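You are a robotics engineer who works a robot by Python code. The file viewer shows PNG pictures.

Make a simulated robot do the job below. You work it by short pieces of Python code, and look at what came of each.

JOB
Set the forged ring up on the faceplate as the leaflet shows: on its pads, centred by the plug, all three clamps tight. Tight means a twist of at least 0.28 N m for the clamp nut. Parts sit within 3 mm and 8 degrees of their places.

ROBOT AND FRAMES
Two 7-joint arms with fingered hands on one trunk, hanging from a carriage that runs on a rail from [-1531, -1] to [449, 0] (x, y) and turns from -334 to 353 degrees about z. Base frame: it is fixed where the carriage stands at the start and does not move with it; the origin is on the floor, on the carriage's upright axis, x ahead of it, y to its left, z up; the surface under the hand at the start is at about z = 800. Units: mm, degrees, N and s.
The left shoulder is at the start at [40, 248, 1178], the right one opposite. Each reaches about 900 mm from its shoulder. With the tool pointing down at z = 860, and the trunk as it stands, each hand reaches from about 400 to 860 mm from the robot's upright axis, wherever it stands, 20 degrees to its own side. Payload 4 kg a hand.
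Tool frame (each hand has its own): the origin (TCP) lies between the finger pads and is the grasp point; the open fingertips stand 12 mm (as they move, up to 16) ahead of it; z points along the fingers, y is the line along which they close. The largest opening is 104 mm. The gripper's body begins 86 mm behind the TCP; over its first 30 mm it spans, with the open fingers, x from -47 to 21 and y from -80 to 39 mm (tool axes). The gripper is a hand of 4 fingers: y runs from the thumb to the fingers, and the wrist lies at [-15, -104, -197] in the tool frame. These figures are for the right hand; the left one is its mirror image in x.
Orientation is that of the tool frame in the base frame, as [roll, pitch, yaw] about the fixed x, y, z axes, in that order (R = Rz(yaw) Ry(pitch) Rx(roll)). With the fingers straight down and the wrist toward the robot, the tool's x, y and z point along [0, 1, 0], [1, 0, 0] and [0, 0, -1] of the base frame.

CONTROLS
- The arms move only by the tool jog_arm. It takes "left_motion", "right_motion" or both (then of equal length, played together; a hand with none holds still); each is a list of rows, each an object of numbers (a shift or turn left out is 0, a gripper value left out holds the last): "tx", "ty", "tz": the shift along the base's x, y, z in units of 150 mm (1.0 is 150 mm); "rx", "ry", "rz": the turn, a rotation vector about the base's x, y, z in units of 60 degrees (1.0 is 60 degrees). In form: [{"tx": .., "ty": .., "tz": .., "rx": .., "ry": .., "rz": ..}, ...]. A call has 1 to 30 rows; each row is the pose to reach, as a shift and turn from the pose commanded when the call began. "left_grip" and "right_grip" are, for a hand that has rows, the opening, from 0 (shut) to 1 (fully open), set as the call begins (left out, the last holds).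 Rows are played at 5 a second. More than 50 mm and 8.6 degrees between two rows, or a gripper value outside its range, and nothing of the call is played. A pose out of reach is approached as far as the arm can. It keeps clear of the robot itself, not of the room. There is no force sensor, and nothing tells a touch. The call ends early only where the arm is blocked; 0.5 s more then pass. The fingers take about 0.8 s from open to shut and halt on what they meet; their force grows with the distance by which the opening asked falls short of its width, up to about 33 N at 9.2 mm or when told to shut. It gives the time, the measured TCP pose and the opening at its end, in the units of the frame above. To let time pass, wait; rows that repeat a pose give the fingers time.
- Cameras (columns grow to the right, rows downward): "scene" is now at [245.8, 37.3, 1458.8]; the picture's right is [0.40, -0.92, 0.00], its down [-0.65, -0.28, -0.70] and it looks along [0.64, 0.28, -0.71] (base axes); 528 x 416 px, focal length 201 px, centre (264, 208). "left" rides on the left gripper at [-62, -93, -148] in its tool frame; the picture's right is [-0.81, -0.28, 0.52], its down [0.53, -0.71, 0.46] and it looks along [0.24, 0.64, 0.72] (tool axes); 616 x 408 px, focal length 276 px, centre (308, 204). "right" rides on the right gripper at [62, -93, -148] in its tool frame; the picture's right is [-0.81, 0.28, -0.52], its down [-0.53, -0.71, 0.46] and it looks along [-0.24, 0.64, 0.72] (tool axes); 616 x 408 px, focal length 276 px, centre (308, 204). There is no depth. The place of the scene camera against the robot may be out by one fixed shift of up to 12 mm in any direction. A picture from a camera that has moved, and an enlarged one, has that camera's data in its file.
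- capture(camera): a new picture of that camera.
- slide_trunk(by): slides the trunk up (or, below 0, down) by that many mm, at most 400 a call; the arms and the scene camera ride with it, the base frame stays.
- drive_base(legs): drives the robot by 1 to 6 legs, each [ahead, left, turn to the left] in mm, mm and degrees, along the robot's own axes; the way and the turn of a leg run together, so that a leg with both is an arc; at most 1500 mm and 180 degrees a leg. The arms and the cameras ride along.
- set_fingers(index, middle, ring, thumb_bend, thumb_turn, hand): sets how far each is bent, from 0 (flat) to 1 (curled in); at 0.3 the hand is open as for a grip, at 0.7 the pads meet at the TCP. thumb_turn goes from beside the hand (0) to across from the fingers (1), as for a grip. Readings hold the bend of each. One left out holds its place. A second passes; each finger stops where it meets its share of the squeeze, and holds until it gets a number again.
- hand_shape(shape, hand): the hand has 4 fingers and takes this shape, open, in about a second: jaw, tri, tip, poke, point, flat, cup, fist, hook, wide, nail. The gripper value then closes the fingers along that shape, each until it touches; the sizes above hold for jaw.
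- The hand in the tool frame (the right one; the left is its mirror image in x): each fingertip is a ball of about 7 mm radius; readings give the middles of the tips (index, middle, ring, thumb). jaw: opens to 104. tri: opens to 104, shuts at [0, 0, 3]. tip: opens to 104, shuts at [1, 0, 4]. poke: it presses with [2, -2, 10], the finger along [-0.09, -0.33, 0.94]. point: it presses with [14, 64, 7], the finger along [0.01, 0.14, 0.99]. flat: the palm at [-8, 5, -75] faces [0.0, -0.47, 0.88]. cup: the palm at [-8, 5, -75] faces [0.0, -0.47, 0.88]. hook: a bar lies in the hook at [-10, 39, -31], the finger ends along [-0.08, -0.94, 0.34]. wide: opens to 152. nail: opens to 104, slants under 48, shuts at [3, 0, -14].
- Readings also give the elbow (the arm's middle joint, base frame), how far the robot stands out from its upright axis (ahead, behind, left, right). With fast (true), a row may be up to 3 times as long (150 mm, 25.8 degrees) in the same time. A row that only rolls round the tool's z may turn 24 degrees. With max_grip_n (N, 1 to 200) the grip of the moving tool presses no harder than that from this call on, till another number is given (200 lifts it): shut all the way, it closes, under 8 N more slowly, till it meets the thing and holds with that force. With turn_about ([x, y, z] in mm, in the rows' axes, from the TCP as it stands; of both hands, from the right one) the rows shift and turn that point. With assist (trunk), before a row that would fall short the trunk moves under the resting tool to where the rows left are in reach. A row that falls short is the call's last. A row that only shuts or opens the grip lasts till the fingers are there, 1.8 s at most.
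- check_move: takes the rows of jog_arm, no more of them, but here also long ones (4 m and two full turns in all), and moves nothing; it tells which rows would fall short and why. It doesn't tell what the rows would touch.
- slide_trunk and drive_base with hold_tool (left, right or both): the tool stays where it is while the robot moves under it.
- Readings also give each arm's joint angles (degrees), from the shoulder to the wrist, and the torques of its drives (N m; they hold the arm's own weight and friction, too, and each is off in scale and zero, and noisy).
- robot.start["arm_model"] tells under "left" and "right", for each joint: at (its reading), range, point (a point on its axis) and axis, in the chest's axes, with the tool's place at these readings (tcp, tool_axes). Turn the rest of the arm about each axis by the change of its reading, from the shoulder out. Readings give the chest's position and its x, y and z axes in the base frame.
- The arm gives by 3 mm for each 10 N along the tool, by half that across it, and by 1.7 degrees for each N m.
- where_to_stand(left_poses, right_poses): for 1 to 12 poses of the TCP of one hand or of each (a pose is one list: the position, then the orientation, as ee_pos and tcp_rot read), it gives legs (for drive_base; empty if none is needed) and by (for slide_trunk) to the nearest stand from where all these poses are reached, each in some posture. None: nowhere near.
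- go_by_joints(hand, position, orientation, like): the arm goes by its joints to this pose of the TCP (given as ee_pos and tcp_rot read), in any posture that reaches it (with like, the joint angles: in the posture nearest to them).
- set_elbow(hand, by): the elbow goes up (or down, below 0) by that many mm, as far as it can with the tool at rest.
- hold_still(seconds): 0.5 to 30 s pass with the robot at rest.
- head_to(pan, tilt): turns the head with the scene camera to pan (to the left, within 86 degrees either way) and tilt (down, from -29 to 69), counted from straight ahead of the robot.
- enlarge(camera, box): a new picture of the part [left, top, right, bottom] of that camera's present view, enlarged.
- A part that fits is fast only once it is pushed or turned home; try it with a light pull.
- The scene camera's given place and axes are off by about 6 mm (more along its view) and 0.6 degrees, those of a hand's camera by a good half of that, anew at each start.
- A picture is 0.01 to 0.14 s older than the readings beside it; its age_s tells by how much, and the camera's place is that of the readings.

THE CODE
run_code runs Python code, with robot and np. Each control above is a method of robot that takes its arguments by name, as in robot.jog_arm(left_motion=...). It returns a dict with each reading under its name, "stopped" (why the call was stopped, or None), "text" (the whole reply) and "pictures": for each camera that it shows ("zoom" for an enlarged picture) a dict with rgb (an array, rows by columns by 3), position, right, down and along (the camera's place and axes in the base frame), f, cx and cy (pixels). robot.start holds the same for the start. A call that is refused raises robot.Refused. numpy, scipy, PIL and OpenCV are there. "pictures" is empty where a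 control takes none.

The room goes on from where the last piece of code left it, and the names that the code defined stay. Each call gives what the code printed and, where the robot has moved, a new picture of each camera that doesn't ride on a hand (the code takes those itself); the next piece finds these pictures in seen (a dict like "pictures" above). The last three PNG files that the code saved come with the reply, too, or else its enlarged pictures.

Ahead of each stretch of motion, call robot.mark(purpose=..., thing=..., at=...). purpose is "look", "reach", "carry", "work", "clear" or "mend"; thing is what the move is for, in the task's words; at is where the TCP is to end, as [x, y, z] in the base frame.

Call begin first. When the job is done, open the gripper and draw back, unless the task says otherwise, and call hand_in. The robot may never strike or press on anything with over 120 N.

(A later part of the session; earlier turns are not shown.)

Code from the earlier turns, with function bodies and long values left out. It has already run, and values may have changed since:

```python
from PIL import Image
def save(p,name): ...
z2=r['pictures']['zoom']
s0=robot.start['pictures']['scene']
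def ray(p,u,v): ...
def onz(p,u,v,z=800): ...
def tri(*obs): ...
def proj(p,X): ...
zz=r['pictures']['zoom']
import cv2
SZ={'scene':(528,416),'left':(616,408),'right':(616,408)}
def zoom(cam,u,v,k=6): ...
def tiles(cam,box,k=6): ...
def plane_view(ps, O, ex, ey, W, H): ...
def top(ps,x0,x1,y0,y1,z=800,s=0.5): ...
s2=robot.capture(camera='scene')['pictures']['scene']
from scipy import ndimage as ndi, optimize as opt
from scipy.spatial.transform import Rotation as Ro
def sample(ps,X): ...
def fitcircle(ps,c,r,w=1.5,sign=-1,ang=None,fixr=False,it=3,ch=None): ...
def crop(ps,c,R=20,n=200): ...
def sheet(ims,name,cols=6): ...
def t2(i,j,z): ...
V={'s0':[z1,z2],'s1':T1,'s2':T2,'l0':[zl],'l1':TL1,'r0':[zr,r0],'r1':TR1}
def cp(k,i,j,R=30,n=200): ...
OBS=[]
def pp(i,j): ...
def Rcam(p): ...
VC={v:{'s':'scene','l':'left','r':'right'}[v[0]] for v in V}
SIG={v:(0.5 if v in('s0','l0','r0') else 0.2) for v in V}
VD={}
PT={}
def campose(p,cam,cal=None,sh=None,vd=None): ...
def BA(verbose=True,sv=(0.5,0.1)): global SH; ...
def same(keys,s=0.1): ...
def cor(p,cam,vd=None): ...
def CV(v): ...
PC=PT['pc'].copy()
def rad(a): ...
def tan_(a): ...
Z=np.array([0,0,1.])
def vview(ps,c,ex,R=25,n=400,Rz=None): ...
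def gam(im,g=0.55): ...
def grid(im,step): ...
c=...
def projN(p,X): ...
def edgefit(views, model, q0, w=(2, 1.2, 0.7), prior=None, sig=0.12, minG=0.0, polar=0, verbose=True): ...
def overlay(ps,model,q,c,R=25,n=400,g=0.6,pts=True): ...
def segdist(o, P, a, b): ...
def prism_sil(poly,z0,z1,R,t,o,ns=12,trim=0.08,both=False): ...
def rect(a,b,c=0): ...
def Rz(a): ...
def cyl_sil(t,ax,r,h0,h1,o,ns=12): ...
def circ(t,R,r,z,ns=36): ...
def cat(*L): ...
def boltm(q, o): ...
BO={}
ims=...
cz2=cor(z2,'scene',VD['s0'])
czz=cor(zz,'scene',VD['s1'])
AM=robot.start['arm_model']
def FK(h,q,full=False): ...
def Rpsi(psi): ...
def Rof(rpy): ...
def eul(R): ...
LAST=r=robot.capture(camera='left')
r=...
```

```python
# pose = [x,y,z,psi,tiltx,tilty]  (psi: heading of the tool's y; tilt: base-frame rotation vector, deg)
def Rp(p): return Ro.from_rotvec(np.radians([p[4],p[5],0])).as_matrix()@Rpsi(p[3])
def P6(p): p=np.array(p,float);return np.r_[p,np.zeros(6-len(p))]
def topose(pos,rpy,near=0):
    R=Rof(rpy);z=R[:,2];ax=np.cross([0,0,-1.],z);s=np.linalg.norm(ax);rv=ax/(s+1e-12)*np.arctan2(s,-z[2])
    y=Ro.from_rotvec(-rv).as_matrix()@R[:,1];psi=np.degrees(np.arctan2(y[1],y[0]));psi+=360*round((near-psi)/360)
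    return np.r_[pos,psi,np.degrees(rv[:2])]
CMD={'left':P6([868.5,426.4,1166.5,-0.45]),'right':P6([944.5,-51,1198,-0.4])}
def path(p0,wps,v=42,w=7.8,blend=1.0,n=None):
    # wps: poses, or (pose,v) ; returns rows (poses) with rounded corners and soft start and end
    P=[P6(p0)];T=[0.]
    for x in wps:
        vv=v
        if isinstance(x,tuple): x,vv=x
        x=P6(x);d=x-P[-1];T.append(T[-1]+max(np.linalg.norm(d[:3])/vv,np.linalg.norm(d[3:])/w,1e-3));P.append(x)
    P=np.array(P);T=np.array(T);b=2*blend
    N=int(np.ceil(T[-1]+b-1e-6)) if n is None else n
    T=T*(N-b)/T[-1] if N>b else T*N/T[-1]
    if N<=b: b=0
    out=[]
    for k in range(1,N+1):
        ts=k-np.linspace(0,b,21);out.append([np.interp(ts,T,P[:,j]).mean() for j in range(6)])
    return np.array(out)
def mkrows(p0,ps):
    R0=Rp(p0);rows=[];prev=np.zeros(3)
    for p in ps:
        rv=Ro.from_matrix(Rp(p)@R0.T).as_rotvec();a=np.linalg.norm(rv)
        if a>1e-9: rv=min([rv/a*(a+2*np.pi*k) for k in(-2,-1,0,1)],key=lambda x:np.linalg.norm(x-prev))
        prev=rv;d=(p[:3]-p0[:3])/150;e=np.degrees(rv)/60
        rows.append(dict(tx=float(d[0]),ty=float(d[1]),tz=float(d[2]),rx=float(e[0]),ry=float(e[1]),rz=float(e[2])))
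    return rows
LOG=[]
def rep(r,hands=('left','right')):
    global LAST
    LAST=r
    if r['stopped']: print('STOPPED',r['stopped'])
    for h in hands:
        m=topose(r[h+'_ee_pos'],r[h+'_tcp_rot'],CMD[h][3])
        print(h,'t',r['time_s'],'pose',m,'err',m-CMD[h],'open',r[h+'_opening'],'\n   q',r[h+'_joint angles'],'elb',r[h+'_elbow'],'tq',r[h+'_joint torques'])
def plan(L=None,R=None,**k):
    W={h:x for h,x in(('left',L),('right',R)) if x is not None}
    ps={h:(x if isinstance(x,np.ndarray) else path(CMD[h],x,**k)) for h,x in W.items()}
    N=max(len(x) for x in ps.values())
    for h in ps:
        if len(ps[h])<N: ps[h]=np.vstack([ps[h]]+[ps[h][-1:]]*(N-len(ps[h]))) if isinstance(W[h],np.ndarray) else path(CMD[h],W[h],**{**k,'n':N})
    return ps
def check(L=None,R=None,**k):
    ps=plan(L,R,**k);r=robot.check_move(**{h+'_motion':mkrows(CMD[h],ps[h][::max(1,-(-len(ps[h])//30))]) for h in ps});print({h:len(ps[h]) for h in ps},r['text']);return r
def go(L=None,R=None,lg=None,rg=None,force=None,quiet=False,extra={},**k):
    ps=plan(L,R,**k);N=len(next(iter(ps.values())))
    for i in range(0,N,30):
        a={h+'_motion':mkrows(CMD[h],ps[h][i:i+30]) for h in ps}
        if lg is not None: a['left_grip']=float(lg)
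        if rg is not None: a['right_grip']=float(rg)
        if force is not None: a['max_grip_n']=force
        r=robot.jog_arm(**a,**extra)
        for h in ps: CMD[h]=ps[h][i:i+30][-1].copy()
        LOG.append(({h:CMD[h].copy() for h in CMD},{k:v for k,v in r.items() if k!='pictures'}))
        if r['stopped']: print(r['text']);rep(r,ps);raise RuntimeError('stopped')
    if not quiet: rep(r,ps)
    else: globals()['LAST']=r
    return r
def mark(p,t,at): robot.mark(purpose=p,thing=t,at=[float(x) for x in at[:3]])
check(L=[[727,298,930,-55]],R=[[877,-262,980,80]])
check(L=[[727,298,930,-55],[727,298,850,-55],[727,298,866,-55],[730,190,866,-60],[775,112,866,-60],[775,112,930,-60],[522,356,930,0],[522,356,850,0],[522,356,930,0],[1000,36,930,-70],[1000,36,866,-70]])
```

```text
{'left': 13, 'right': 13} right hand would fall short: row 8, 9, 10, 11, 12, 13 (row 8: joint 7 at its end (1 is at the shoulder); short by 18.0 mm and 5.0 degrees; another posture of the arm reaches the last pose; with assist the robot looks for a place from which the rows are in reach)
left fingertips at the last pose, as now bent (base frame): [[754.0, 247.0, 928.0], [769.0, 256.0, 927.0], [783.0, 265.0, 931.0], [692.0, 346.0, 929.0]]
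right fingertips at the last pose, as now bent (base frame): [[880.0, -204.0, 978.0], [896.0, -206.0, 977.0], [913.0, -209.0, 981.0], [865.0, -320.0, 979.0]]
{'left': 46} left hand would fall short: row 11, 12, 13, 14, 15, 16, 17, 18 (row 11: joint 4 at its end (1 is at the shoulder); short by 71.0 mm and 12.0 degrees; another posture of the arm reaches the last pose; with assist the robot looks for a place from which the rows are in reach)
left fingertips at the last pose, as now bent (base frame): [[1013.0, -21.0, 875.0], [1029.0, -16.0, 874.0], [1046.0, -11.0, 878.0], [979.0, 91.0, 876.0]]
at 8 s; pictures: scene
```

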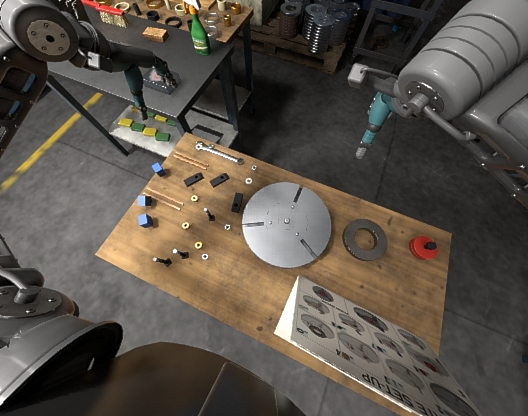

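```python
def IK(h,P,R,q0,chest,wq=0.002,lim=True,ez=None):
    lo,hi=np.array(AM[h]['range']).T;P=np.array(P)-chest
    def f(q):
        p,r,pts,_=FK(h,q,True);o=np.r_[p-P,np.degrees(Ro.from_matrix(r@R.T).as_rotvec())*3,(q-q0)*wq]
        return o if ez is None else np.r_[o,(pts[3][2]+chest[2]-ez)*0.05]
    s=opt.least_squares(f,np.clip(q0,lo+.1,hi-.1),bounds=(lo,hi) if lim else (-np.inf,np.inf),max_nfev=60)
    return s.x,np.linalg.norm(s.fun[:6]),FK(h,s.x,True)[2][3]+chest
chest=np.array([377.3,0,1274.6])
ql=np.array([14.9,76.2,7.3,117.3,71.4,-82.6,25.0]);qr=np.array([92.9,28.7,-74.8,101.3,-119.4,93.1,-112.3])
print(FK('left',ql)[0]+chest,FK('right',qr)[0]+chest)
np.set_printoptions(precision=1)
for psi in(0,30,50,80):
    for ez in(1150,1250):
        print('R',psi,*IK('right',[877,-262,980],Rpsi(psi),qr,chest,ez=ez))
for psi in(0,40,80):
    print('R flip',psi,*IK('right',[877,-262,980],Rpsi(psi),np.r_[qr[:4],60,-93,68],chest,ez=1200))
for P,psi in(([727,298,850],-55),([727,298,850],0),([730,190,866],-60),([522,356,850],0),([522,356,850],-40),([522,356,850],-80),([567,314,850],0),([567,314,850],-60),([1000,36,866],-70),([1000,36,866],0),([730,-120,866],-60)):
    print('L',P,psi,*IK('left',P,Rpsi(psi),ql,chest,ez=1200))
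np.set_printoptions(precision=2)
```

```text
[ 864.72  429.44 1167.23] [ 943.51  -47.51 1198.83]
R 0 [  33.7   63.4  -44.3  124.6 -141.2   72.9 -126.8] 0.0002607772650925901 [ 526.9 -528.9 1150. ]
R 0 [  81.3   70.3  -97.3  124.6 -135.9   60.9 -112.1] 0.00013612679659034363 [ 553.1 -543.6 1250. ]
R 30 [  27.3   65.   -34.8  119.  -119.3   60.  -167.5] 0.00034340612268807225 [ 510.  -534.9 1150. ]
R 30 [  78.9   74.3  -93.7  119.  -113.4   43.8 -157.4] 0.00020519164226212404 [ 532.2 -552.3 1250. ]
R 50 [ 124.6   63.4 -147.   117.6  -98.4   24.1 -172. ] 21.482400439216313 [ 564.1 -530.8 1344.4]
R 50 [ 124.6   63.3 -147.   117.6  -98.4   24.2 -172. ] 21.477303161790527 [ 564.4 -530.6 1344.8]
R 80 [ 122.2   59.9 -147.   121.2 -116.9   21.9 -172. ] 83.826598132595 [ 580.9 -520.7 1347.2]
R 80 [ 122.3   59.9 -147.   121.2 -116.8   22.  -172. ] 83.82534332100815 [ 581.2 -520.5 1347.5]
R flip 0 [ 53.9  69.  -67.2 124.6  41.8 -67.   60.6] 0.00018465244480413238 [ 539.8 -541.  1200. ]
R flip 40 [ 47.1  71.5 -57.6 115.8  74.2 -50.6   1.2] 0.00031820270604251174 [ 522.  -547.9 1200. ]
R flip 80 [ 58.2  65.1 -65.6 100.1 106.1 -63.8 -55.2] 0.0003535187772909708 [ 561.7 -530.8 1200. ]
L [727, 298, 850] -55 [-27.7  78.6  -8.4 123.4  78.7 -32.6 -30.4] 0.0003470416859861881 [ 412.5  565.5 1200. ]
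L [727, 298, 850] 0 [-10.7  80.5 -35.2 135.7   8.4 -52.4  77. ] 0.000409190354941116 [ 428.8  565.3 1199.9]
L [730, 190, 866] -60 [ 47.5  75.  -84.8 128.9  58.3 -32.9  -1.2] 0.00035996593037513784 [ 502.8  553.7 1199.8]
L [522, 356, 850] 0 [-66.  122.  -35.7 144.  -51.1 -72.6 148.8] 7.698149623057028 [ 570.6  533.  1315.5]
L [522, 356, 850] -40 [  92.2  147.  -143.3  138.9   82.3  -34.4  -61.1] 0.20303140691708813 [ 156.3  440.4 1240.1]
L [522, 356, 850] -80 [ 102.9  137.8 -142.1  132.8   91.6  -61.6  -90.4] 0.000317192931984436 [ 200.9  480.3 1200. ]
L [567, 314, 850] 0 [  71.   107.5 -147.   144.   -35.7  -40.5  102.2] 19.196946240345234 [ 331.9  562.8 1276.7]
L [567, 314, 850] -60 [  99.6  128.5 -147.   137.9   80.8  -39.   -59.6] 0.09585336156977055 [ 235.4  512.6 1217.6]
L [1000, 36, 866] -70 [  77.7   21.4 -105.3   62.8  115.6  -36.5  -44.3] 0.0006530597273487703 [ 721.3  338.9 1199.8]
L [1000, 36, 866] 0 [  77.9   19.3 -106.7   79.6   41.7  -56.7   83. ] 0.0002782080096957957 [ 724.4  327.7 1199.9]
L [730, -120, 866] -60 [  78.9   14.2 -114.6  110.    34.7  -45.2   61.7] 0.00031416338620779264 [ 730.1  300.9 1199.9]
at 8 s; pictures: none, as the robot has not moved
```

```python
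np.set_printoptions(precision=1)
for dz in(70,110):
    ch=chest+[0,0,dz];print(dz)
    for P,psi in(([727,298,850],-55),([522,356,850],0),([522,356,850],-40),([567,314,850],-60),([1000,36,866],-70),([1000,36,866],-30),([730,-120,866],-60),([990,246,805],0),([1012,470,805],0),([830,600,830],0)):
        print('L',P,psi,*IK('left',P,Rpsi(psi),ql,ch,ez=1170+dz*.7))
ch=chest+[0,0,90]
q1,e,el=IK('right',[877,-262,1000],Rpsi(80),np.r_[58,65,-65,100,106,-63,-55],ch,ez=1250);print(q1,e,el)
for s in np.linspace(0,1,9):
    P,R,pts,_=FK('right',qr+(q1-qr)*s,True);print(P+ch,R[:,2],pts[5]+ch,pts[3]+ch)
np.set_printoptions(precision=2)
```

```text
70
L [727, 298, 850] -55 [-14.2  70.2 -26.3 113.7  75.7 -30.7 -36.8] 0.00030343794433205563 [ 413.8  549.  1219. ]
L [522, 356, 850] 0 [-66.   98.7 -26.9 134.  -48.9 -58.2 131.3] 0.42103442805274977 [ 460.7  571.1 1334. ]
L [522, 356, 850] -40 [  72.9  110.5 -147.   128.   103.9    4.4  -68.3] 0.18954971246510002 [ 316.1  558.  1348.7]
L [567, 314, 850] -60 [  22.2   94.7  -91.8  127.1  164.     1.  -128.4] 0.4304604878480342 [ 417.9  574.1 1340.5]
L [1000, 36, 866] -70 [ 67.8  16.3 -99.8  50.9 115.1 -36.3 -53.5] 0.0007896885414418036 [ 711.5  310.2 1218.8]
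L [1000, 36, 866] -30 [  67.5   21.  -101.4   69.    49.9  -33.    41.2] 0.0002599993213665196 [ 704.8  336.3 1218.9]
L [730, -120, 866] -60 [  69.5   12.9 -116.1  101.3   26.9  -41.4   60.9] 0.00035708056231909793 [ 714.5  293.8 1218.9]
L [990, 246, 805] 0 [  64.6   38.  -107.6   73.    30.2  -33.3   78.4] 0.0004770811132156365 [ 660.4  425.2 1218.8]
L [1012, 470, 805] 0 [  61.    46.  -103.2   47.8   95.1  -14.3    4.2] 0.0010519898379328023 [ 629.8  460.9 1218.7]
L [830, 600, 830] 0 [ -3.9  69.8 -24.7  74.8  87.1 -21.9 -16.7] 0.0004413605626871464 [ 436.7  548.4 1219. ]
110
L [727, 298, 850] -55 [ -4.2  68.7 -40.4 107.3  77.6 -25.6 -40. ] 0.0003896722542981556 [ 430.7  543.4 1247. ]
L [522, 356, 850] 0 [-66.   82.5 -21.3 126.7 -50.  -47.2 120.6] 0.3461678130065032 [ 380.2  568.5 1336.8]
L [522, 356, 850] -40 [  65.1   95.2 -147.   121.    97.5   18.3  -54.7] 0.24775958041152973 [ 394.7  572.9 1366.6]
L [567, 314, 850] -60 [-59.   47.3   8.7 120.2  76.5 -37.2 -69.1] 0.0004299113824604427 [ 247.3  489.9 1247. ]
L [1000, 36, 866] -70 [  66.5   10.5 -107.5   40.5  130.5  -34.   -65.4] 0.0013661302402664438 [ 711.   278.8 1246.7]
L [1000, 36, 866] -30 [  65.9   17.1 -106.    61.7   50.5  -27.2   42.6] 0.00032495707781394334 [ 704.9  315.4 1246.9]
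L [730, -120, 866] -60 [  67.6   10.  -120.2   95.3   22.4  -37.2   65.5] 0.00042240854042795373 [ 711.1  278.6 1246.9]
L [990, 246, 805] 0 [  64.1   32.4 -114.5   64.5   27.7  -27.7   86.1] 0.0006423856041461199 [ 671.5  398.6 1246.8]
L [1012, 470, 805] 0 [  59.1   37.1 -112.6   33.5  137.   -11.3  -29.6] 0.09508555417365352 [ 647.8  421.6 1232.9]
L [830, 600, 830] 0 [  7.8  67.7 -41.5  67.1  99.  -16.6 -26.6] 0.0008223122095628732 [ 459.4  540.6 1246.9]
[ 46.1  60.8 -59.3  95.5 100.8 -61.2 -59.7] 1.8795607657680717e-05 [ 559.1 -518.5 1250. ]
[ 943.5  -47.5 1288.8] [-0. -0. -1.] [ 839.1  -62.6 1486.1] [ 715.4 -378.1 1387.8]
[ 882.7   25.2 1268.5] [-0.4  0.5 -0.8] [ 863.9  -98.  1454.3] [ 706.3 -398.9 1358.8]
[ 856.5   67.1 1326.2] [-0.5  0.8 -0.2] [ 883.3 -134.7 1418.9] [ 693.1 -418.9 1332.1]
[ 905.2   50.  1401.3] [-0.3  0.9  0.4] [ 896.8 -172.6 1381. ] [ 676.2 -438.2 1308.4]
[1006.6  -26.8 1416.1] [0.3 0.6 0.7] [ 904.1 -211.3 1342. ] [ 656.2 -456.5 1288.2]
[1092.3 -132.2 1334.6] [0.9 0.2 0.5] [ 905.  -250.4 1302.9] [ 633.7 -473.8 1271.9]
[1098.9 -221.1 1189. ] [ 1.  -0.1 -0.1] [ 900.  -289.7 1265.1] [ 609.5 -489.9 1260.1]
[1013.1 -263.  1055.2] [ 0.6 -0.2 -0.8] [ 889.3 -328.9 1229.5] [ 584.4 -504.9 1252.7]
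[ 877. -262. 1000.] [-0.  0. -1.] [ 873.6 -367.5 1197.3] [ 559.1 -518.5 1250. ]
at 8 s; pictures: none, as the robot has not moved
```

```python
mark('reach','T-bolt',[727,298,850])
r=robot.slide_trunk(by=90,hold_tool='both');rep(r);print(r['chest position'],r['chest axes'])
r=robot.hand_shape(shape='tri',hand='left');print(r['left_fingertips'],r['left_bend'],r['left_opening']);rep(r)
check(L=[[727,298,930,-55]],R=[[877,-262,1020,-10]])
```

```text
left t 10.4 pose [ 868.8  426.5 1166.2   -0.5   -0.    -0. ] err [ 0.3   0.1  -0.3  -0.05 -0.   -0.  ] open 103.5 
   q [-0.8, 67.8, 13.2, 119.4, 61.1, -76.8, 22.9] elb [450.1, 551.6, 1247.8] tq [9.46, 12.87, 7.56, 2.31, -0.1, 0.59, 0.06]
right t 10.4 pose [ 944.1  -52.  1198.4   -0.3   -0.    -0. ] err [-0.4 -1.   0.4  0.1 -0.  -0. ] open 103.6 
   q [85.9, 30.7, -80.3, 104.6, -126.8, 86.9, -108.1] elb [708.3, -389.2, 1345.3] tq [17.76, -0.05, 9.37, 1.09, -0.46, -0.2, 0.11]
[377.4, 0.7, 1362.1] [[1.0, -0.0076, 0.0001], [0.0076, 1.0, 0.0], [-0.0001, 0.0, 1.0]]
[[-9.0, 57.8, 2.5], [9.5, 58.3, 4.0], [25.2, -6.6, -51.3], [-0.1, -60.1, 2.2]] [0.31, 0.3, 0.93, 0.3, 0.97] 102.1
left t 11.3 pose [ 868.8  426.6 1166.4   -0.5   -0.    -0. ] err [ 0.3   0.2  -0.1  -0.05 -0.   -0.  ] open 102.1 
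   q [-0.7, 67.8, 13.2, 119.4, 61.1, -76.9, 22.9] elb [450.1, 551.6, 1247.8] tq [9.07, 12.99, 7.78, 2.02, -0.22, 0.66, 0.03]
right t 11.3 pose [ 944.1  -52.  1198.8   -0.3   -0.    -0. ] err [-0.4 -1.   0.8  0.1 -0.  -0. ] open 103.6 
   q [85.9, 30.7, -80.3, 104.6, -126.8, 86.9, -108.1] elb [708.3, -389.2, 1345.3] tq [17.09, -0.26, 9.35, 0.56, -0.48, -0.19, 0.14]
{'left': 10, 'right': 10} every row is in reach
left fingertips at the last pose, as now bent (base frame): [[752.0, 245.0, 928.0], [767.0, 254.0, 927.0], [742.0, 318.0, 982.0], [692.0, 347.0, 929.0]]
right fingertips at the last pose, as now bent (base frame): [[934.0, -266.0, 1018.0], [932.0, -283.0, 1017.0], [929.0, -300.0, 1021.0], [817.0, -252.0, 1019.0]]
at 11 s; pictures: scene
```

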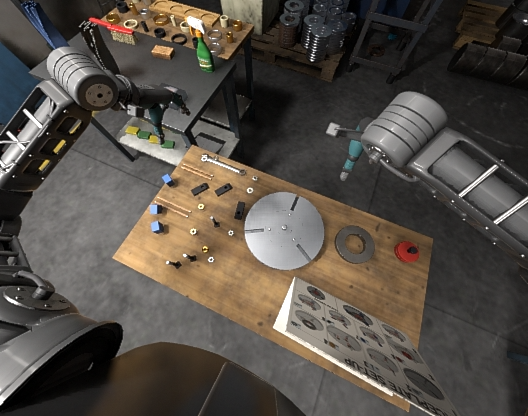

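```python
mark('reach','T-bolt',[727,298,850])
r=go(L=[[727,298,925,-56]],R=[[877,-290,1030,-10]],lg=0.36)
print(r['left_fingertips'],r['pictures'].keys())
def snap(cam,name=None):
    p=robot.capture(camera=cam)['pictures'][cam]
    if name: save(p,name)
    return p
l2=snap('left','l.png');r2=snap('right','r.png')
def camtool(p,h):
    R=Rp(CMD[h]);return R.T@(p['position']-CMD[h][:3]),R.T@p['along'],R.T@p['right']
np.set_printoptions(precision=4);print(camtool(l2,'left'),camtool(r2,'right'));np.set_printoptions(precision=2)
```

```text
left t 13.8 pose [727.3  298.3  926.2  -56.3   -0.03  -0.14] err [ 0.3   0.3   1.2  -0.3  -0.03 -0.14] open 37.4 
   q [-29.3, 52.8, 3.7, 121.5, 70.5, -54.3, -41.9] elb [353.4, 508.8, 1179.7] tq [4.29, 8.81, 6.02, 5.08, 0.5, 0.37, 0.06]
right t 13.8 pose [ 874.   -291.1  1031.4    -9.8     0.03    0.2 ] err [-3.   -1.1   1.4   0.2   0.03  0.2 ] open 103.6 
   q [67.5, 70.3, -88.5, 122.4, -143.7, 64.2, -104.4] elb [541.6, -542.5, 1313.2] tq [11.81, 2.92, 8.2, 1.99, -0.43, -0.1, 0.2]
[[-9.4, 25.8, 4.0], [9.1, 25.6, 4.4], [26.0, -7.4, -56.5], [-0.2, -27.5, 2.8]] dict_keys([])
(array([ -61.5904,  -94.1343, -148.6   ]), array([0.2436, 0.6428, 0.7263]), array([-0.8098, -0.2775,  0.5171])) (array([  60.6355,  -96.0891, -150.3   ]), array([-0.2416,  0.6431,  0.7267]), array([-0.8087,  0.2804, -0.517 ]))
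at 14 s; pictures: scene, l.png, r.png
```

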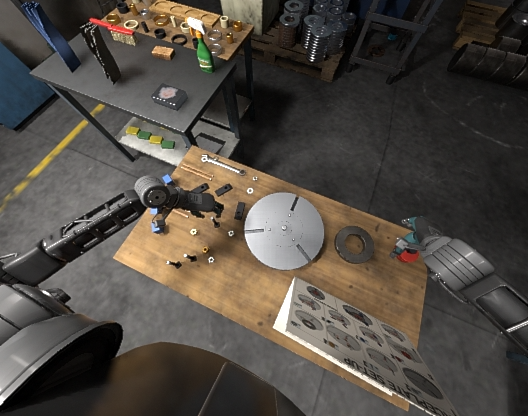

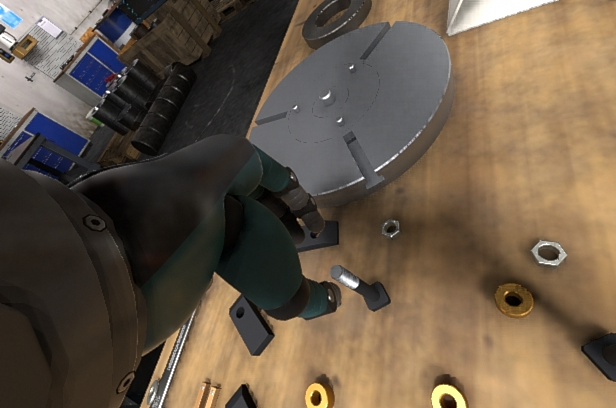

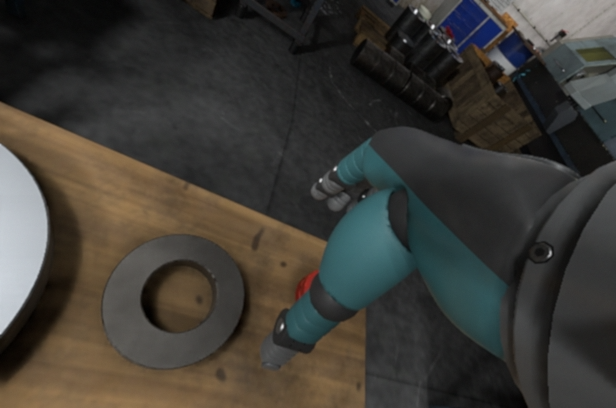

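```python
def zooms(cam,p,X,k=6):
    u,v=proj(cor(p,cam),X);W,H=SZ[cam]
    if not(0<u<W and 0<v<H): return []
    return [zoom(cam,u,v,k)]
def cover(cam,p,Xs,k=6,m=4):
    uv=projN(cor(p,cam),np.array(Xs));W,H=SZ[cam]
    b=[max(0,uv[:,0].min()-m),max(0,uv[:,1].min()-m),min(W,uv[:,0].max()+m),min(H,uv[:,1].max()+m)]
    if b[2]<=b[0] or b[3]<=b[1]: return []
    return tiles(cam,b,k)
def box(c,r,z0=0,z1=0): return [np.array(c[:3])+[a*r,b*r,z] for a in(-1,1) for b in(-1,1) for z in(z0,z1)]
def slotend_model(a,z):
    def m(q,o):
        c=np.r_[q[:2],z];P=[];Tn=[];N=[]
        for s in(-1,1):
            for u in np.linspace(1,14,10): P.append(c+rad(a)*u+tan_(a)*s*q[2]);Tn.append(rad(a));N.append(tan_(a)*s)
        for u in np.linspace(-5.5,5.5,12): P.append(c+tan_(a)*u);Tn.append(tan_(a));N.append(-rad(a))
        return np.array(P),np.array(Tn),np.array(N),np.ones(len(P),bool)
    return m
SA=[0.3,120.3,240.3]
def obsfeat(ps,k,w=2.0):
    c=PT[k].copy()
    if k=='pc':
        f=fitcircle(ps,c,30,w,2);return f[0],f[1],f[2]
    if k in('e0','e1','e2'):
        q=edgefit([ps],slotend_model(SA[int(k[1])],c[2]),[c[0],c[1],7],w=(w,1,0.7),verbose=False,polar=1);return np.r_[q[:2],c[2]],q[2],0
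    if k.startswith('nut'): return fitcircle(ps,c,6.5,w,+1)
    if k.startswith('pad'): return fitcircle(ps,c,5.6,w,+1)
    if k.startswith('bolt'): return fitcircle(ps,c,5.1,w,0)
    if k.startswith('wash'): return fitcircle(ps,c,13.5,w,0)
    return fitcircle(ps,c,2.2,w,-1)
def addview(v,cam,p,keys,sig=0.15,w=2.0):
    global OBS
    OBS=[o for o in OBS if o[0]!=v];V[v]=[p];VC[v]=cam;SIG[v]=sig;ims=[]
    for k in keys:
        zs=cover(cam,p,box(PT[k],34 if k=='pc' else 15));V[v]+=zs
        ps=[cor(z,cam,VD.get(v)) for z in zs]
        if not ps: continue
        c,r_,e=obsfeat(ps,k,w);print(k,c-PT[k],round(r_,2),round(e,2))
        d=Rcam(p)@(Rcam(ps[0]).T@(c-ps[0]['position']));OBS.append((v,k,p['position']+d))
        im=crop(ps,c,35 if k=='pc' else 15,240).copy();cv2.circle(im,(120,120),int(r_*120/(35 if k=='pc' else 15)),(0,255,0),1);ims.append(gam(im,0.7))
    return ims
ims=addview('l2','left',l2,['pc','e0','e1','e2','nutB','nutC','padA','padB','padC','boltA'],w=3)
c=PC+rad(120.3)*160;c[2]=818
zs=cover('left',l2,box(c,20,-20,20));V['l2']+=zs
sheet(ims,'a.png',5)
zs=cover('left',l2,box([727,298,800],14,0,140));V['l2']+=zs
save(robot.enlarge(camera='left',box=[260,190,400,330])['pictures']['zoom'],'z1.png')
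```

```text
pc [-2.48  3.6   0.  ] 29.67 0.03
e0 [-3.61  3.9   0.  ] 6.88 0
e1 [ 1.92 -3.18  0.  ] 6.92 0
e2 [-2.1   4.84  0.  ] 6.87 0
nutB [-1.49  1.57  0.  ] 6.29 0.07
nutC [-1.1   1.37  0.  ] 6.4 0.14
padA [-2.15  1.05  0.  ] 5.99 0.02
padB [-1.6   1.07  0.  ] 5.99 0.0
padC [-1.28  1.54  0.  ] 5.19 0.01
boltA [-2.56  1.46  0.  ] 5.39 0.12
at 14 s; pictures: a.png, z1.png
```

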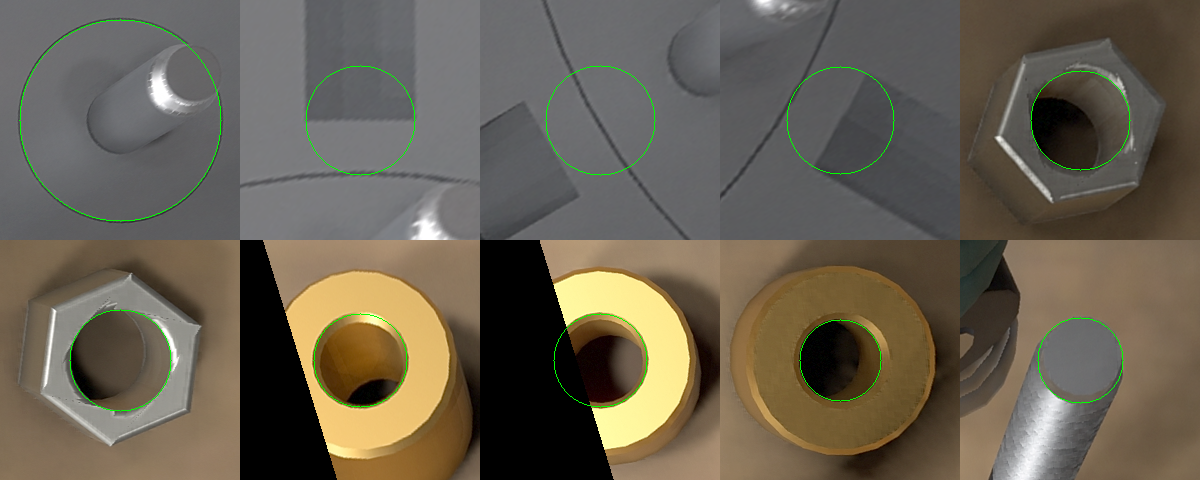

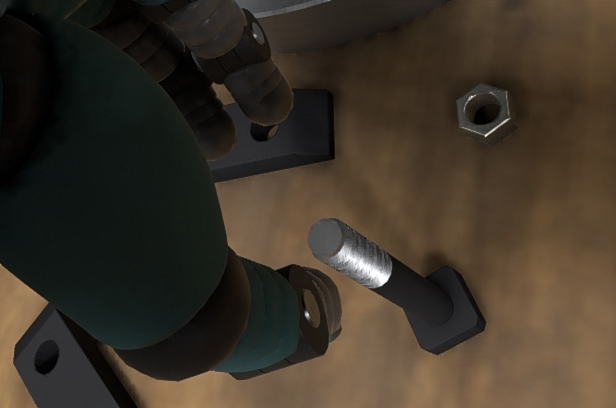

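```python
OBS=[o for o in OBS if not(o[0]=='l2' and o[1] in('e1','padC'))]
BA(False)
def obsfeat(ps,k,w=2.0):
    c=PT[k].copy()
    if k=='pc': return fitcircle(ps,c,30,w,2)
    if k in('e0','e1','e2'):
        q=edgefit([ps],slotend_model(SA[int(k[1])],c[2]),[c[0],c[1],7],w=(w,1,0.7),verbose=False,polar=1);return np.r_[q[:2],c[2]],q[2],0
    if k.startswith('nut'): return fitcircle(ps,c,6.4,w,+1)
    if k.startswith('pad'):
        f=fitcircle(ps,c,11.2,min(w,0.7),0);return f
    if k.startswith('bolt'): return fitcircle(ps,c,5.1,min(w,0.7),0)
    if k.startswith('wash'): return fitcircle(ps,c,13.5,w,0)
    return fitcircle(ps,c,2.2,w,-1)
keep=V['l2']
ims=addview('l2','left',l2,['pc','e0','e1','e2','nutB','nutC','padA','padB','padC','boltA'],w=1);V['l2']=keep
sheet(ims,'a.png',5)
BA()
```

```text
{'scene': array([ 1.64,  0.71, -2.18,  0.24,  0.28,  0.27]), 'left': array([-3.6 , -0.47, -2.76,  0.28, -0.02,  0.15]), 'right': array([-0.83,  0.57,  2.71,  0.02, -0.08,  0.05])} [-6.74 -0.39 -3.16] sd [0.88 1.35 2.58 0.08 0.1  0.12 1.23 1.07 1.48 0.11 0.11 0.11 1.39 1.42 1.71 0.15 0.15 0.13 1.4  1.31 2.83]
pc [ 0.09 -0.14  0.  ] 30.01 0.04
e0 [-0.23  0.02  0.  ] 6.98 0
e1 [ 0.66 -0.05  0.  ] 6.97 0
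e2 [0.13 0.14 0.  ] 6.98 0
nutB [ 0.16 -0.06  0.  ] 6.33 0.07
nutC [ 0.04 -0.04  0.  ] 6.41 0.09
padA [0.03 0.01 0.  ] 11.17 0.02
padB [-0.01  0.05  0.  ] 11.17 0.02
padC [-0.05 -0.36  0.  ] 11.5 0.12
boltA [-0.17  0.07  0.  ] 5.42 0.12
boltA [727.16 299.76 892.55] [1.06 0.94 1.71]
boltB [567.24 315.77 892.54] [0.97 0.89 1.72]
boltC [522.2  357.61 892.56] [0.97 0.93 1.72]
e0 [901.93  36.68 835.15] [1.3  1.16 1.75]
e1 [778.49 107.17 835.14] [1.12 0.99 1.75]
e2 [779.35 -34.68 835.09] [1.22 1.11 1.75]
n1 [922.56 432.45 806.82] [1.33 1.27 1.81]
n2 [904.57 432.35 806.82] [1.3  1.25 1.81]
n3 [729.98 431.53 806.82] [1.11 1.08 1.81]
n4 [706.89 431.47 806.82] [1.09 1.07 1.81]
nutA [991.14 247.31 808.53] [1.39 1.25 1.75]
nutB [718.89 227.56 808.55] [1.03 0.93 1.75]
nutC [592.57 248.72 808.52] [0.95 0.88 1.75]
padA [767.45 396.89 814.14] [1.13 1.05 1.77]
padB [660.36 368.39 814.12] [1.01 0.96 1.77]
padC [617.26 288.2  814.16] [0.96 0.89 1.77]
pc [819.89  36.57 835.15] [1.21 1.07 1.75]
wash [928.47 242.29 801.75] [1.29 1.17 1.8 ]
washB [985.51 510.17 809.66] [1.47 1.49 1.9 ]
{'scene': array([ 1.62,  0.6 , -2.38,  0.23,  0.26,  0.26]), 'left': array([-3.44, -0.39, -2.81,  0.29, -0.04,  0.14]), 'right': array([-0.76,  0.55,  2.67,  0.02, -0.09,  0.04])} [-6.59 -0.65 -3.4 ] sd [0.88 1.35 2.57 0.08 0.1  0.12 1.22 1.06 1.47 0.11 0.11 0.11 1.39 1.42 1.71 0.15 0.15 0.13 1.39 1.3  2.83]
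l0 [-0.23 -0.21  0.09 -0.08  0.05  0.02] max ('e1', 0.37) mean 0.23
l1 [ 0.16  0.25 -0.36  0.11  0.    0.02] max ('nutA', 0.21) mean 0.08
l2 [ 0.1  -0.04  0.43 -0.08 -0.02 -0.06] max ('e1', 0.3) mean 0.13
r0 [ 0.09  0.06 -0.01  0.02 -0.03 -0.02] max ('e0', 0.95) mean 0.6
r1 [-0.08 -0.06 -0.08 -0.01  0.03  0.02] max ('e0', 0.16) mean 0.12
s0 [-0.07 -0.01 -0.09 -0.    0.   -0.01] max ('pc', 0.65) mean 0.35
s1 [-0.04 -0.03 -0.03  0.01 -0.02 -0.01] max ('e1', 0.39) mean 0.1
s2 [ 0.07  0.03  0.09 -0.02 -0.02  0.  ] max ('e1', 0.22) mean 0.08
at 14 s; pictures: a.png
```

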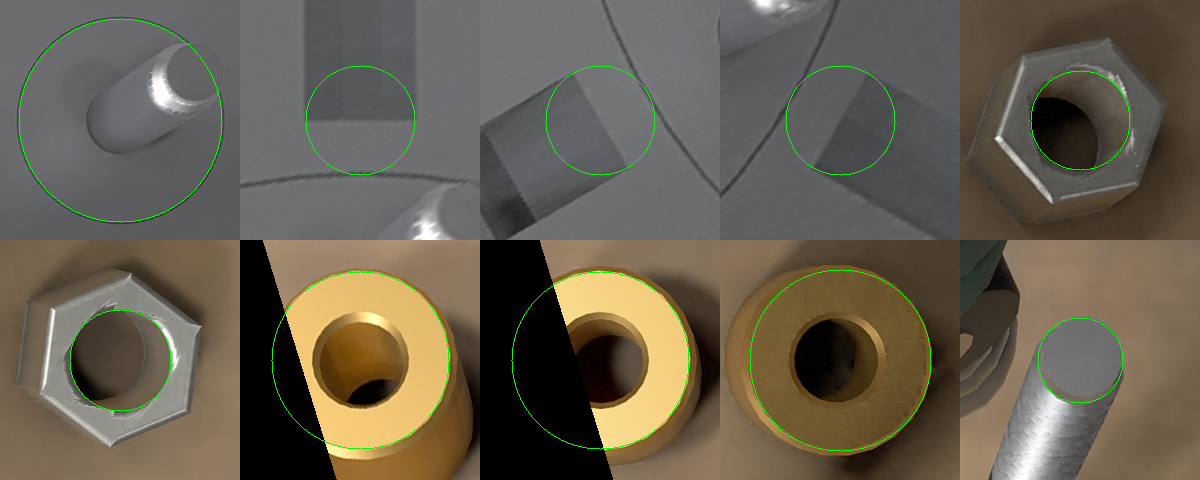

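```python
def ballm(c0,dirn,span=75):
    def m(q,o):
        v=c0-o;v/=np.linalg.norm(v);e1=dirn-(dirn@v)*v;e1/=np.linalg.norm(e1);e2=np.cross(v,e1)
        c=c0+e1*q[0]+e2*q[1];a=np.radians(np.linspace(-span,span,30))
        n=np.cos(a)[:,None]*e1+np.sin(a)[:,None]*e2;t=-np.sin(a)[:,None]*e1+np.cos(a)[:,None]*e2
        m.c=c
        return c+n*q[2],t,n,np.ones(30,bool)
    return m
def toolpose(h,r=None):
    r=LAST if r is None else r
    return np.array(r[h+'_ee_pos']),Rof(r[h+'_tcp_rot'])
P,R=toolpose('left');tips=np.array(LAST['left_fingertips'])@R.T+P
zs=cover('left',l2,box(tips[0],10,-10,10)+box(tips[1],10,-10,10))+cover('left',l2,box(tips[3],10,-10,10))
ps=[cor(z,'left') for z in zs];ims=[]
for i in(0,1,3):
    m=ballm(tips[i],R[:,2]);ims.append(overlay(ps,m,[0,0,7],tips[i],20,400,0.4))
c=PT['pc']+rad(120.3)*160;c[2]=818
ims.append(grid(gam(vview(CV('l2'),c,tan_(120.3),20,400),0.7),100))
sheet(ims,'a.png',4)
```

```text
at 14 s; pictures: a.png
```

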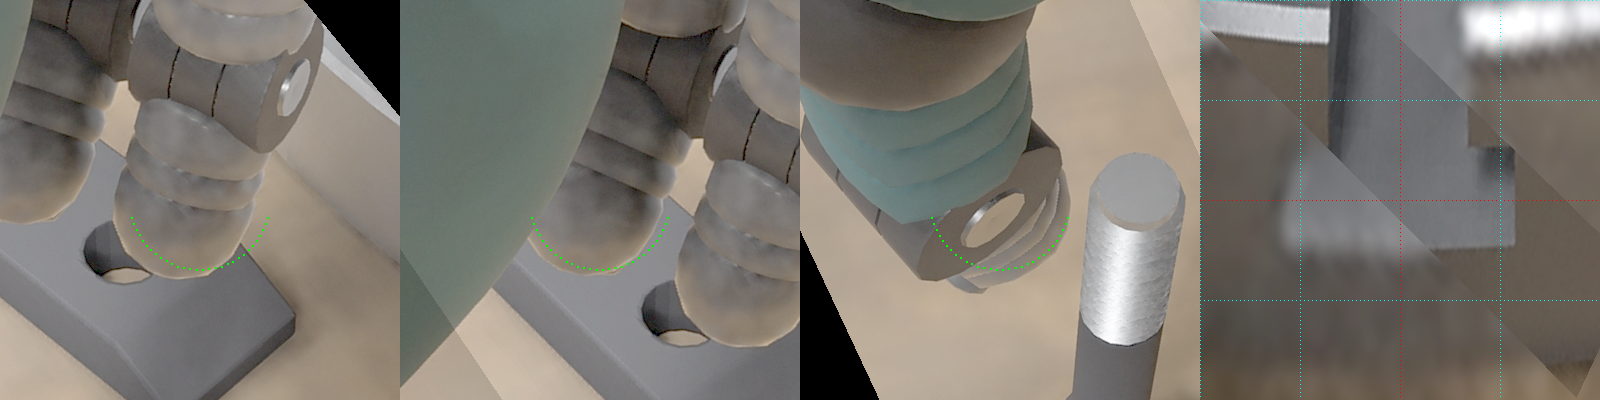

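```python
def plane_view(ps,O,ex,ey,W,H):
    i,j=np.meshgrid(np.arange(W),np.arange(H))
    X=np.array(O,float)+i[...,None]*np.array(ex,float)+j[...,None]*np.array(ey,float)
    out=np.zeros((H,W,3),np.uint8);best=np.zeros((H,W))
    for p in ps:
        d=X-p['position'];z=d@p['along']
        u=(p['cx']+p['f']*(d@p['right'])/z-0.5).astype(np.float32);v=(p['cy']+p['f']*(d@p['down'])/z-0.5).astype(np.float32)
        h,w=p['rgb'].shape[:2]
        m=np.minimum(np.minimum(u+1,w-u),np.minimum(v+1,h-v))*(z>0);m=np.where(m>0,np.minimum(m,3)+p['f']*1e-2,0)
        k=m>best
        if k.any():
            im=cv2.remap(np.asarray(p['rgb'],np.uint8),u,v,cv2.INTER_CUBIC,borderMode=cv2.BORDER_REPLICATE);out[k]=im[k];best[k]=m[k]
    return out
def boltm(q,o): # x,y,z,th,half,thick,len,r
    t=q[:3];R=Rz(q[3])
    P,Tn,N=prism_sil(rect(q[4],q[4],2.5),0,q[5],R,t,o);use=segdist(o,P,t+Z*8,t+Z*93)>7
    P2,T2_,N2=prism_sil(rect(q[4],q[4],2.5),0,q[5],R,t,o,both=True);u2=(segdist(o,P2,t+Z*8,t+Z*93)>7)&(np.abs(P2[:,2]-P[:,2])>1)
    a=cyl_sil(t,Z,q[7],25,58,o);b=circ(t,R,5.05,q[6],18)
    return cat((P,Tn,N,use),(P2,T2_,N2,u2),a+(np.ones(len(a[0]),bool),),b+(np.ones(18,bool),))
vs=[CV(v) for v in('l2','s2','l0')]
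q=edgefit(vs,boltm,[*PT['boltA'][:2],799.3,34.3,11,8,93,5.8],w=(1.2,0.8,0.6));BO['boltA']=q
sheet([overlay(vs[0],boltm,q,q[:3]+Z*10,20,600),overlay(vs[0],boltm,q,q[:3]+Z*75,20,600)],'a.png')
```

```text
fit [727.23 299.59 799.8   34.75  10.92   8.32  92.94   5.62] n [102, 104, 103] med 0.139
at 14 s; pictures: a.png
```

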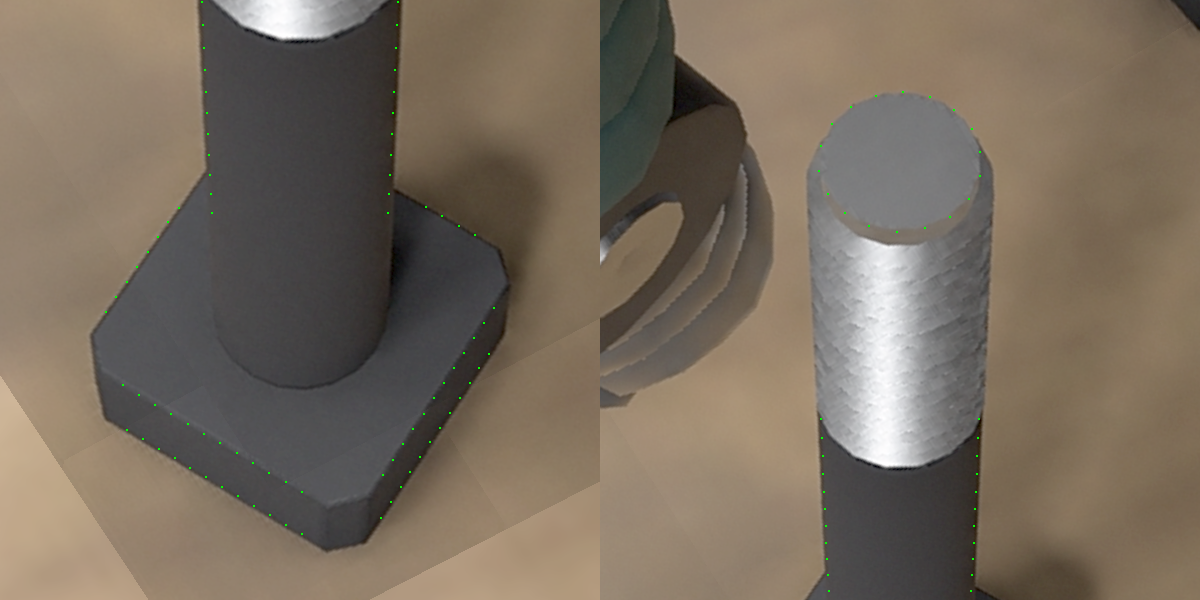

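```python
g=[726.3,300.1,849.5,-55.5]
r=go(L=[(g,25)])
r=go(L=np.array([P6(g)]),lg=0,force=6);print(r['left_fingertips'])
l3=snap('left');save(robot.enlarge(camera='left',box=[260,190,420,330])['pictures']['zoom'],'z1.png')
```

```text
left t 15.5 pose [725.5  298.6  851.3  -55.5   -0.06   0.08] err [-0.8  -1.5   1.8   0.   -0.06  0.08] open 37.4 
   q [-25.2, 47.8, -5.1, 110.8, 68.6, -48.6, -49.6] elb [354.6, 488.9, 1154.2] tq [3.27, 8.63, 5.54, 5.74, 0.38, 0.46, 0.06]
left t 17.2 pose [725.3  298.7  851.1  -55.5   -0.06   0.08] err [-1.   -1.4   1.6   0.   -0.06  0.08] open 1.6 
   q [-25.2, 47.9, -5.1, 110.8, 68.6, -48.6, -49.6] elb [354.6, 488.9, 1154.2] tq [4.1, 8.04, 4.99, 5.33, 0.46, 0.43, 0.01]
[[-8.7, 5.1, 3.8], [9.8, 8.5, 5.2], [24.5, -6.9, -57.2], [-0.9, -11.3, 2.9]]
at 17 s; pictures: scene, z1.png
```

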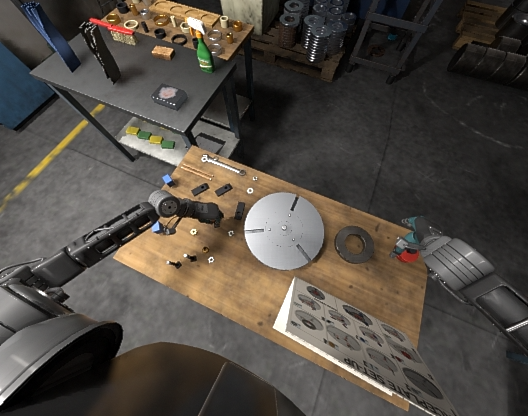

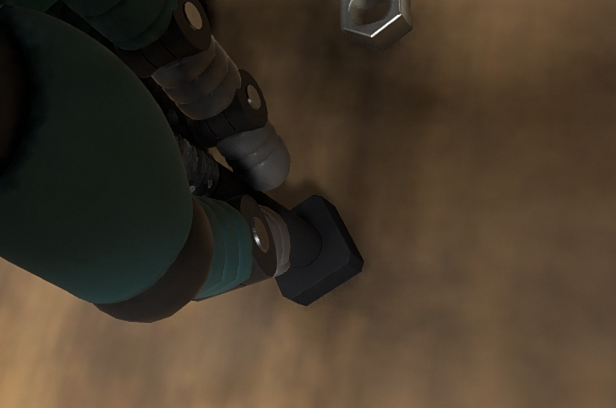

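```python
def handocc(h,o,P,r=None,m=1.0):
    # True where the sight line to P is clear of the fingers (rough capsules)
    r=LAST if r is None else r;T,R=toolpose(h,r);tp=np.array(r[h+'_fingertips']);s=1 if h=='left' else -1
    caps=[(tp[3],tp[3]+[0,-8,-14],9.5+m),(tp[3]+[0,-8,-16],tp[3]+[0,-20,-40],12+m),(tp[3]+[0,-18,-40],np.array([0,-35,-90.]),21+m)]
    for i in range(3): caps.append((tp[i],tp[i]+[0,14,-22],8+m))
    use=np.ones(len(P),bool);d=P-o;L=np.linalg.norm(d,axis=1);d=d/L[:,None]
    for a,b,rr in caps:
        S=T+(a+(b-a)*np.linspace(0,1,12)[:,None])@R.T;w=S[None]-o;al=(w*d[:,None]).sum(2);e=np.linalg.norm(w-al[...,None]*d[:,None],axis=2)
        use&=~((e<rr)&(al<L[:,None]+2)).any(1)
    return use
def Rt(th,tx,ty): return Ro.from_rotvec(np.radians([tx,ty,0])).as_matrix()@Rz(th)
def heldbolt(q,o,h='left'): # x,y,z,th,tx,ty
    t=q[:3];R=Rt(*q[3:6]);ax=R[:,2]
    P,Tn,N=prism_sil(rect(11,11,2.3),0,8,R,t,o);use=segdist(o,P,t+ax*8,t+ax*93)>6.7
    P2,T2_,N2=prism_sil(rect(11,11,2.3),0,8,R,t,o,both=True);u2=(segdist(o,P2,t+ax*8,t+ax*93)>6.7)&(np.linalg.norm(P2-P,axis=1)>1)
    a=cyl_sil(t,ax,5.93,10,90,o,28);b=circ(t,R,5.05,93,18)
    P,Tn,N,use=cat((P,Tn,N,use),(P2,T2_,N2,u2),a+(np.ones(len(a[0]),bool),),b+(np.ones(18,bool),))
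    return P,Tn,N,use&handocc(h,o,P)
ims=addview('l3','left',l3,['pc','e1','e2','nutB','nutC','padC'],w=2);sheet(ims,'b.png')
zs=cover('left',l3,box([727,299,800],14,0,95));V['l3']+=zs
BA(False);print(VD['l3'])
ps=CV('l3');q=edgefit([ps],heldbolt,[727.2,299.6,799.6,34.7,0,0],w=(2,1,0.6),prior=[5,5,.5,10,5,5])
sheet([overlay(ps,heldbolt,q,q[:3]+Z*30,35,800,0.4)],'a.png')
```

```text
pc [ 0.43 -1.15  0.  ] 32.44 0.32
e1 [ 1.91 -2.37  0.  ] 7.02 0
e2 [ 0.27 -2.14  0.  ] 5.34 0
nutB [ 0.89 -1.32  0.  ] 6.7 0.15
nutC [ 0.56 -1.37  0.  ] 6.39 0.07
padC [ 0.5  -0.77  0.  ] 11.9 0.03
{'scene': array([ 1.66,  0.89, -1.91,  0.25,  0.27,  0.25]), 'left': array([-2.78, -0.23, -2.82,  0.33, -0.07,  0.11]), 'right': array([-0.65,  0.56,  2.56, -0.  , -0.07,  0.03])} [-6.74 -0.74 -3.14] sd [0.88 1.33 2.53 0.08 0.1  0.12 1.15 1.01 1.42 0.1  0.1  0.1  1.36 1.4  1.67 0.15 0.15 0.12 1.36 1.26 2.81]
[-0.39  0.4  -0.39 -0.02 -0.03  0.06]
fit [726.36 299.94 799.75  38.52   0.32   2.54] n [57] med 0.062
at 17 s; pictures: b.png, a.png
```

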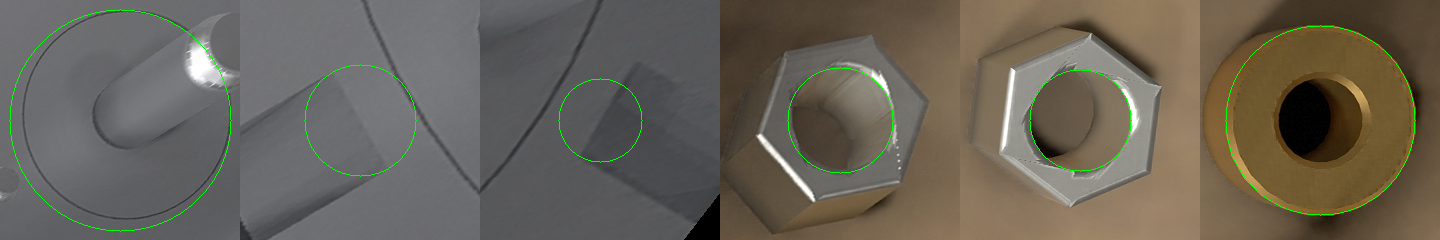

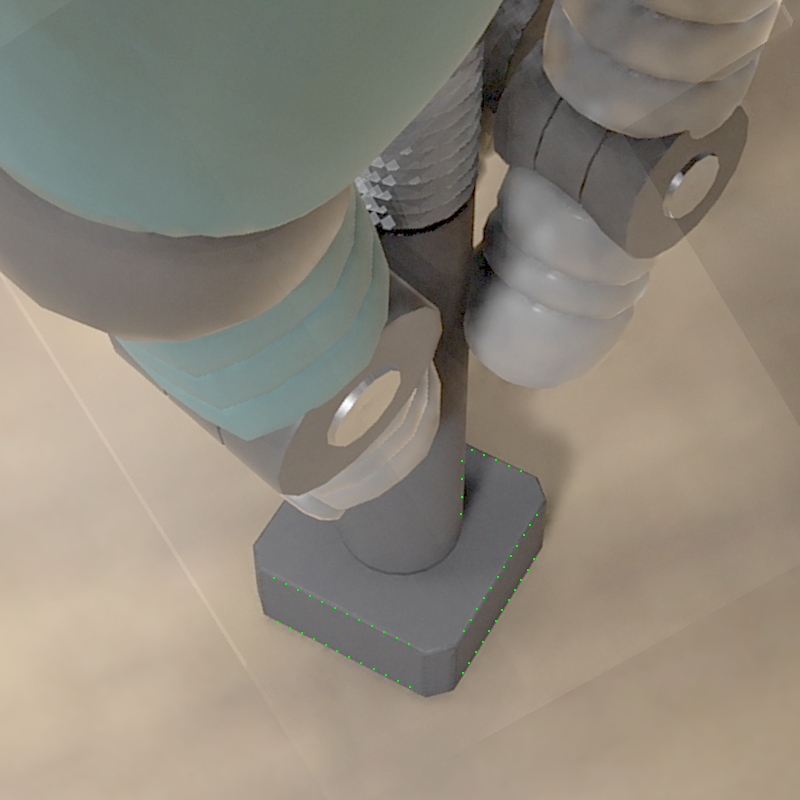

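```python
OBS=[o for o in OBS if o[0]!='l3'];BA(False);PC=PT['pc'].copy()
m=PC+rad(120.3)*181
mark('carry','T-bolt',[*(PC+rad(120.3)*93)[:2],864])
c=CMD['left'].copy()
r=go(L=[([c[0],c[1],c[2]+25,c[3]],15),[m[0]-0.5,m[1]+0.8,c[2]+25,-63.5],([m[0]-0.5,m[1]+0.8,864.5,-63.5],12)],force=16,lg=0,v=30);print(r['left_fingertips'])
l4=snap('left','l.png')
```

```text
{'scene': array([ 1.62,  0.6 , -2.38,  0.23,  0.26,  0.26]), 'left': array([-3.44, -0.39, -2.81,  0.29, -0.04,  0.14]), 'right': array([-0.76,  0.55,  2.66,  0.02, -0.09,  0.04])} [-6.59 -0.65 -3.4 ] sd [0.88 1.35 2.57 0.08 0.1  0.12 1.22 1.06 1.47 0.11 0.11 0.11 1.39 1.42 1.71 0.15 0.15 0.13 1.39 1.3  2.83]
left t 19.4 pose [727.3  193.6  864.8  -63.6    0.04  -0.09] err [-0.77 -0.05  0.3  -0.1   0.04 -0.09] open 1.6 
   q [-14.5, 41.5, -18.4, 115.7, 55.4, -55.4, -41.2] elb [385.2, 455.6, 1114.6] tq [5.5, 5.37, 4.55, 6.87, 0.54, 0.64, 0.05]
[[-7.7, 2.0, 1.4], [9.5, 9.6, 5.1], [25.2, -4.1, -66.7], [-2.7, -3.5, 1.4]]
at 19 s; pictures: scene, l.png
```

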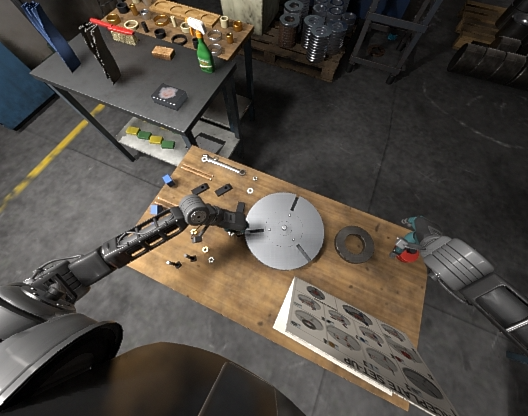

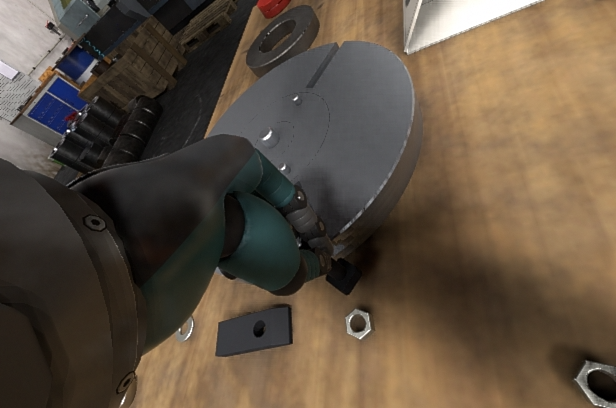

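```python
z=robot.enlarge(camera='left',box=[265,205,385,305])['pictures']['zoom'];Image.fromarray(cv2.resize(gam(z['rgb'],0.4),None,fx=1.6,fy=1.6)).save('z1.png')
s=snap('scene');u,v=proj(cor(s,'scene'),[728,194,840]);z=zoom('scene',u,v);Image.fromarray(cv2.resize(gam(z['rgb'],0.5),None,fx=1.6,fy=1.6)).save('z2.png')
print(LAST['left_bend'])
```

```text
[0.72, 0.66, 1.0, 0.71, 1.0]
at 19 s; pictures: z1.png, z2.png
```

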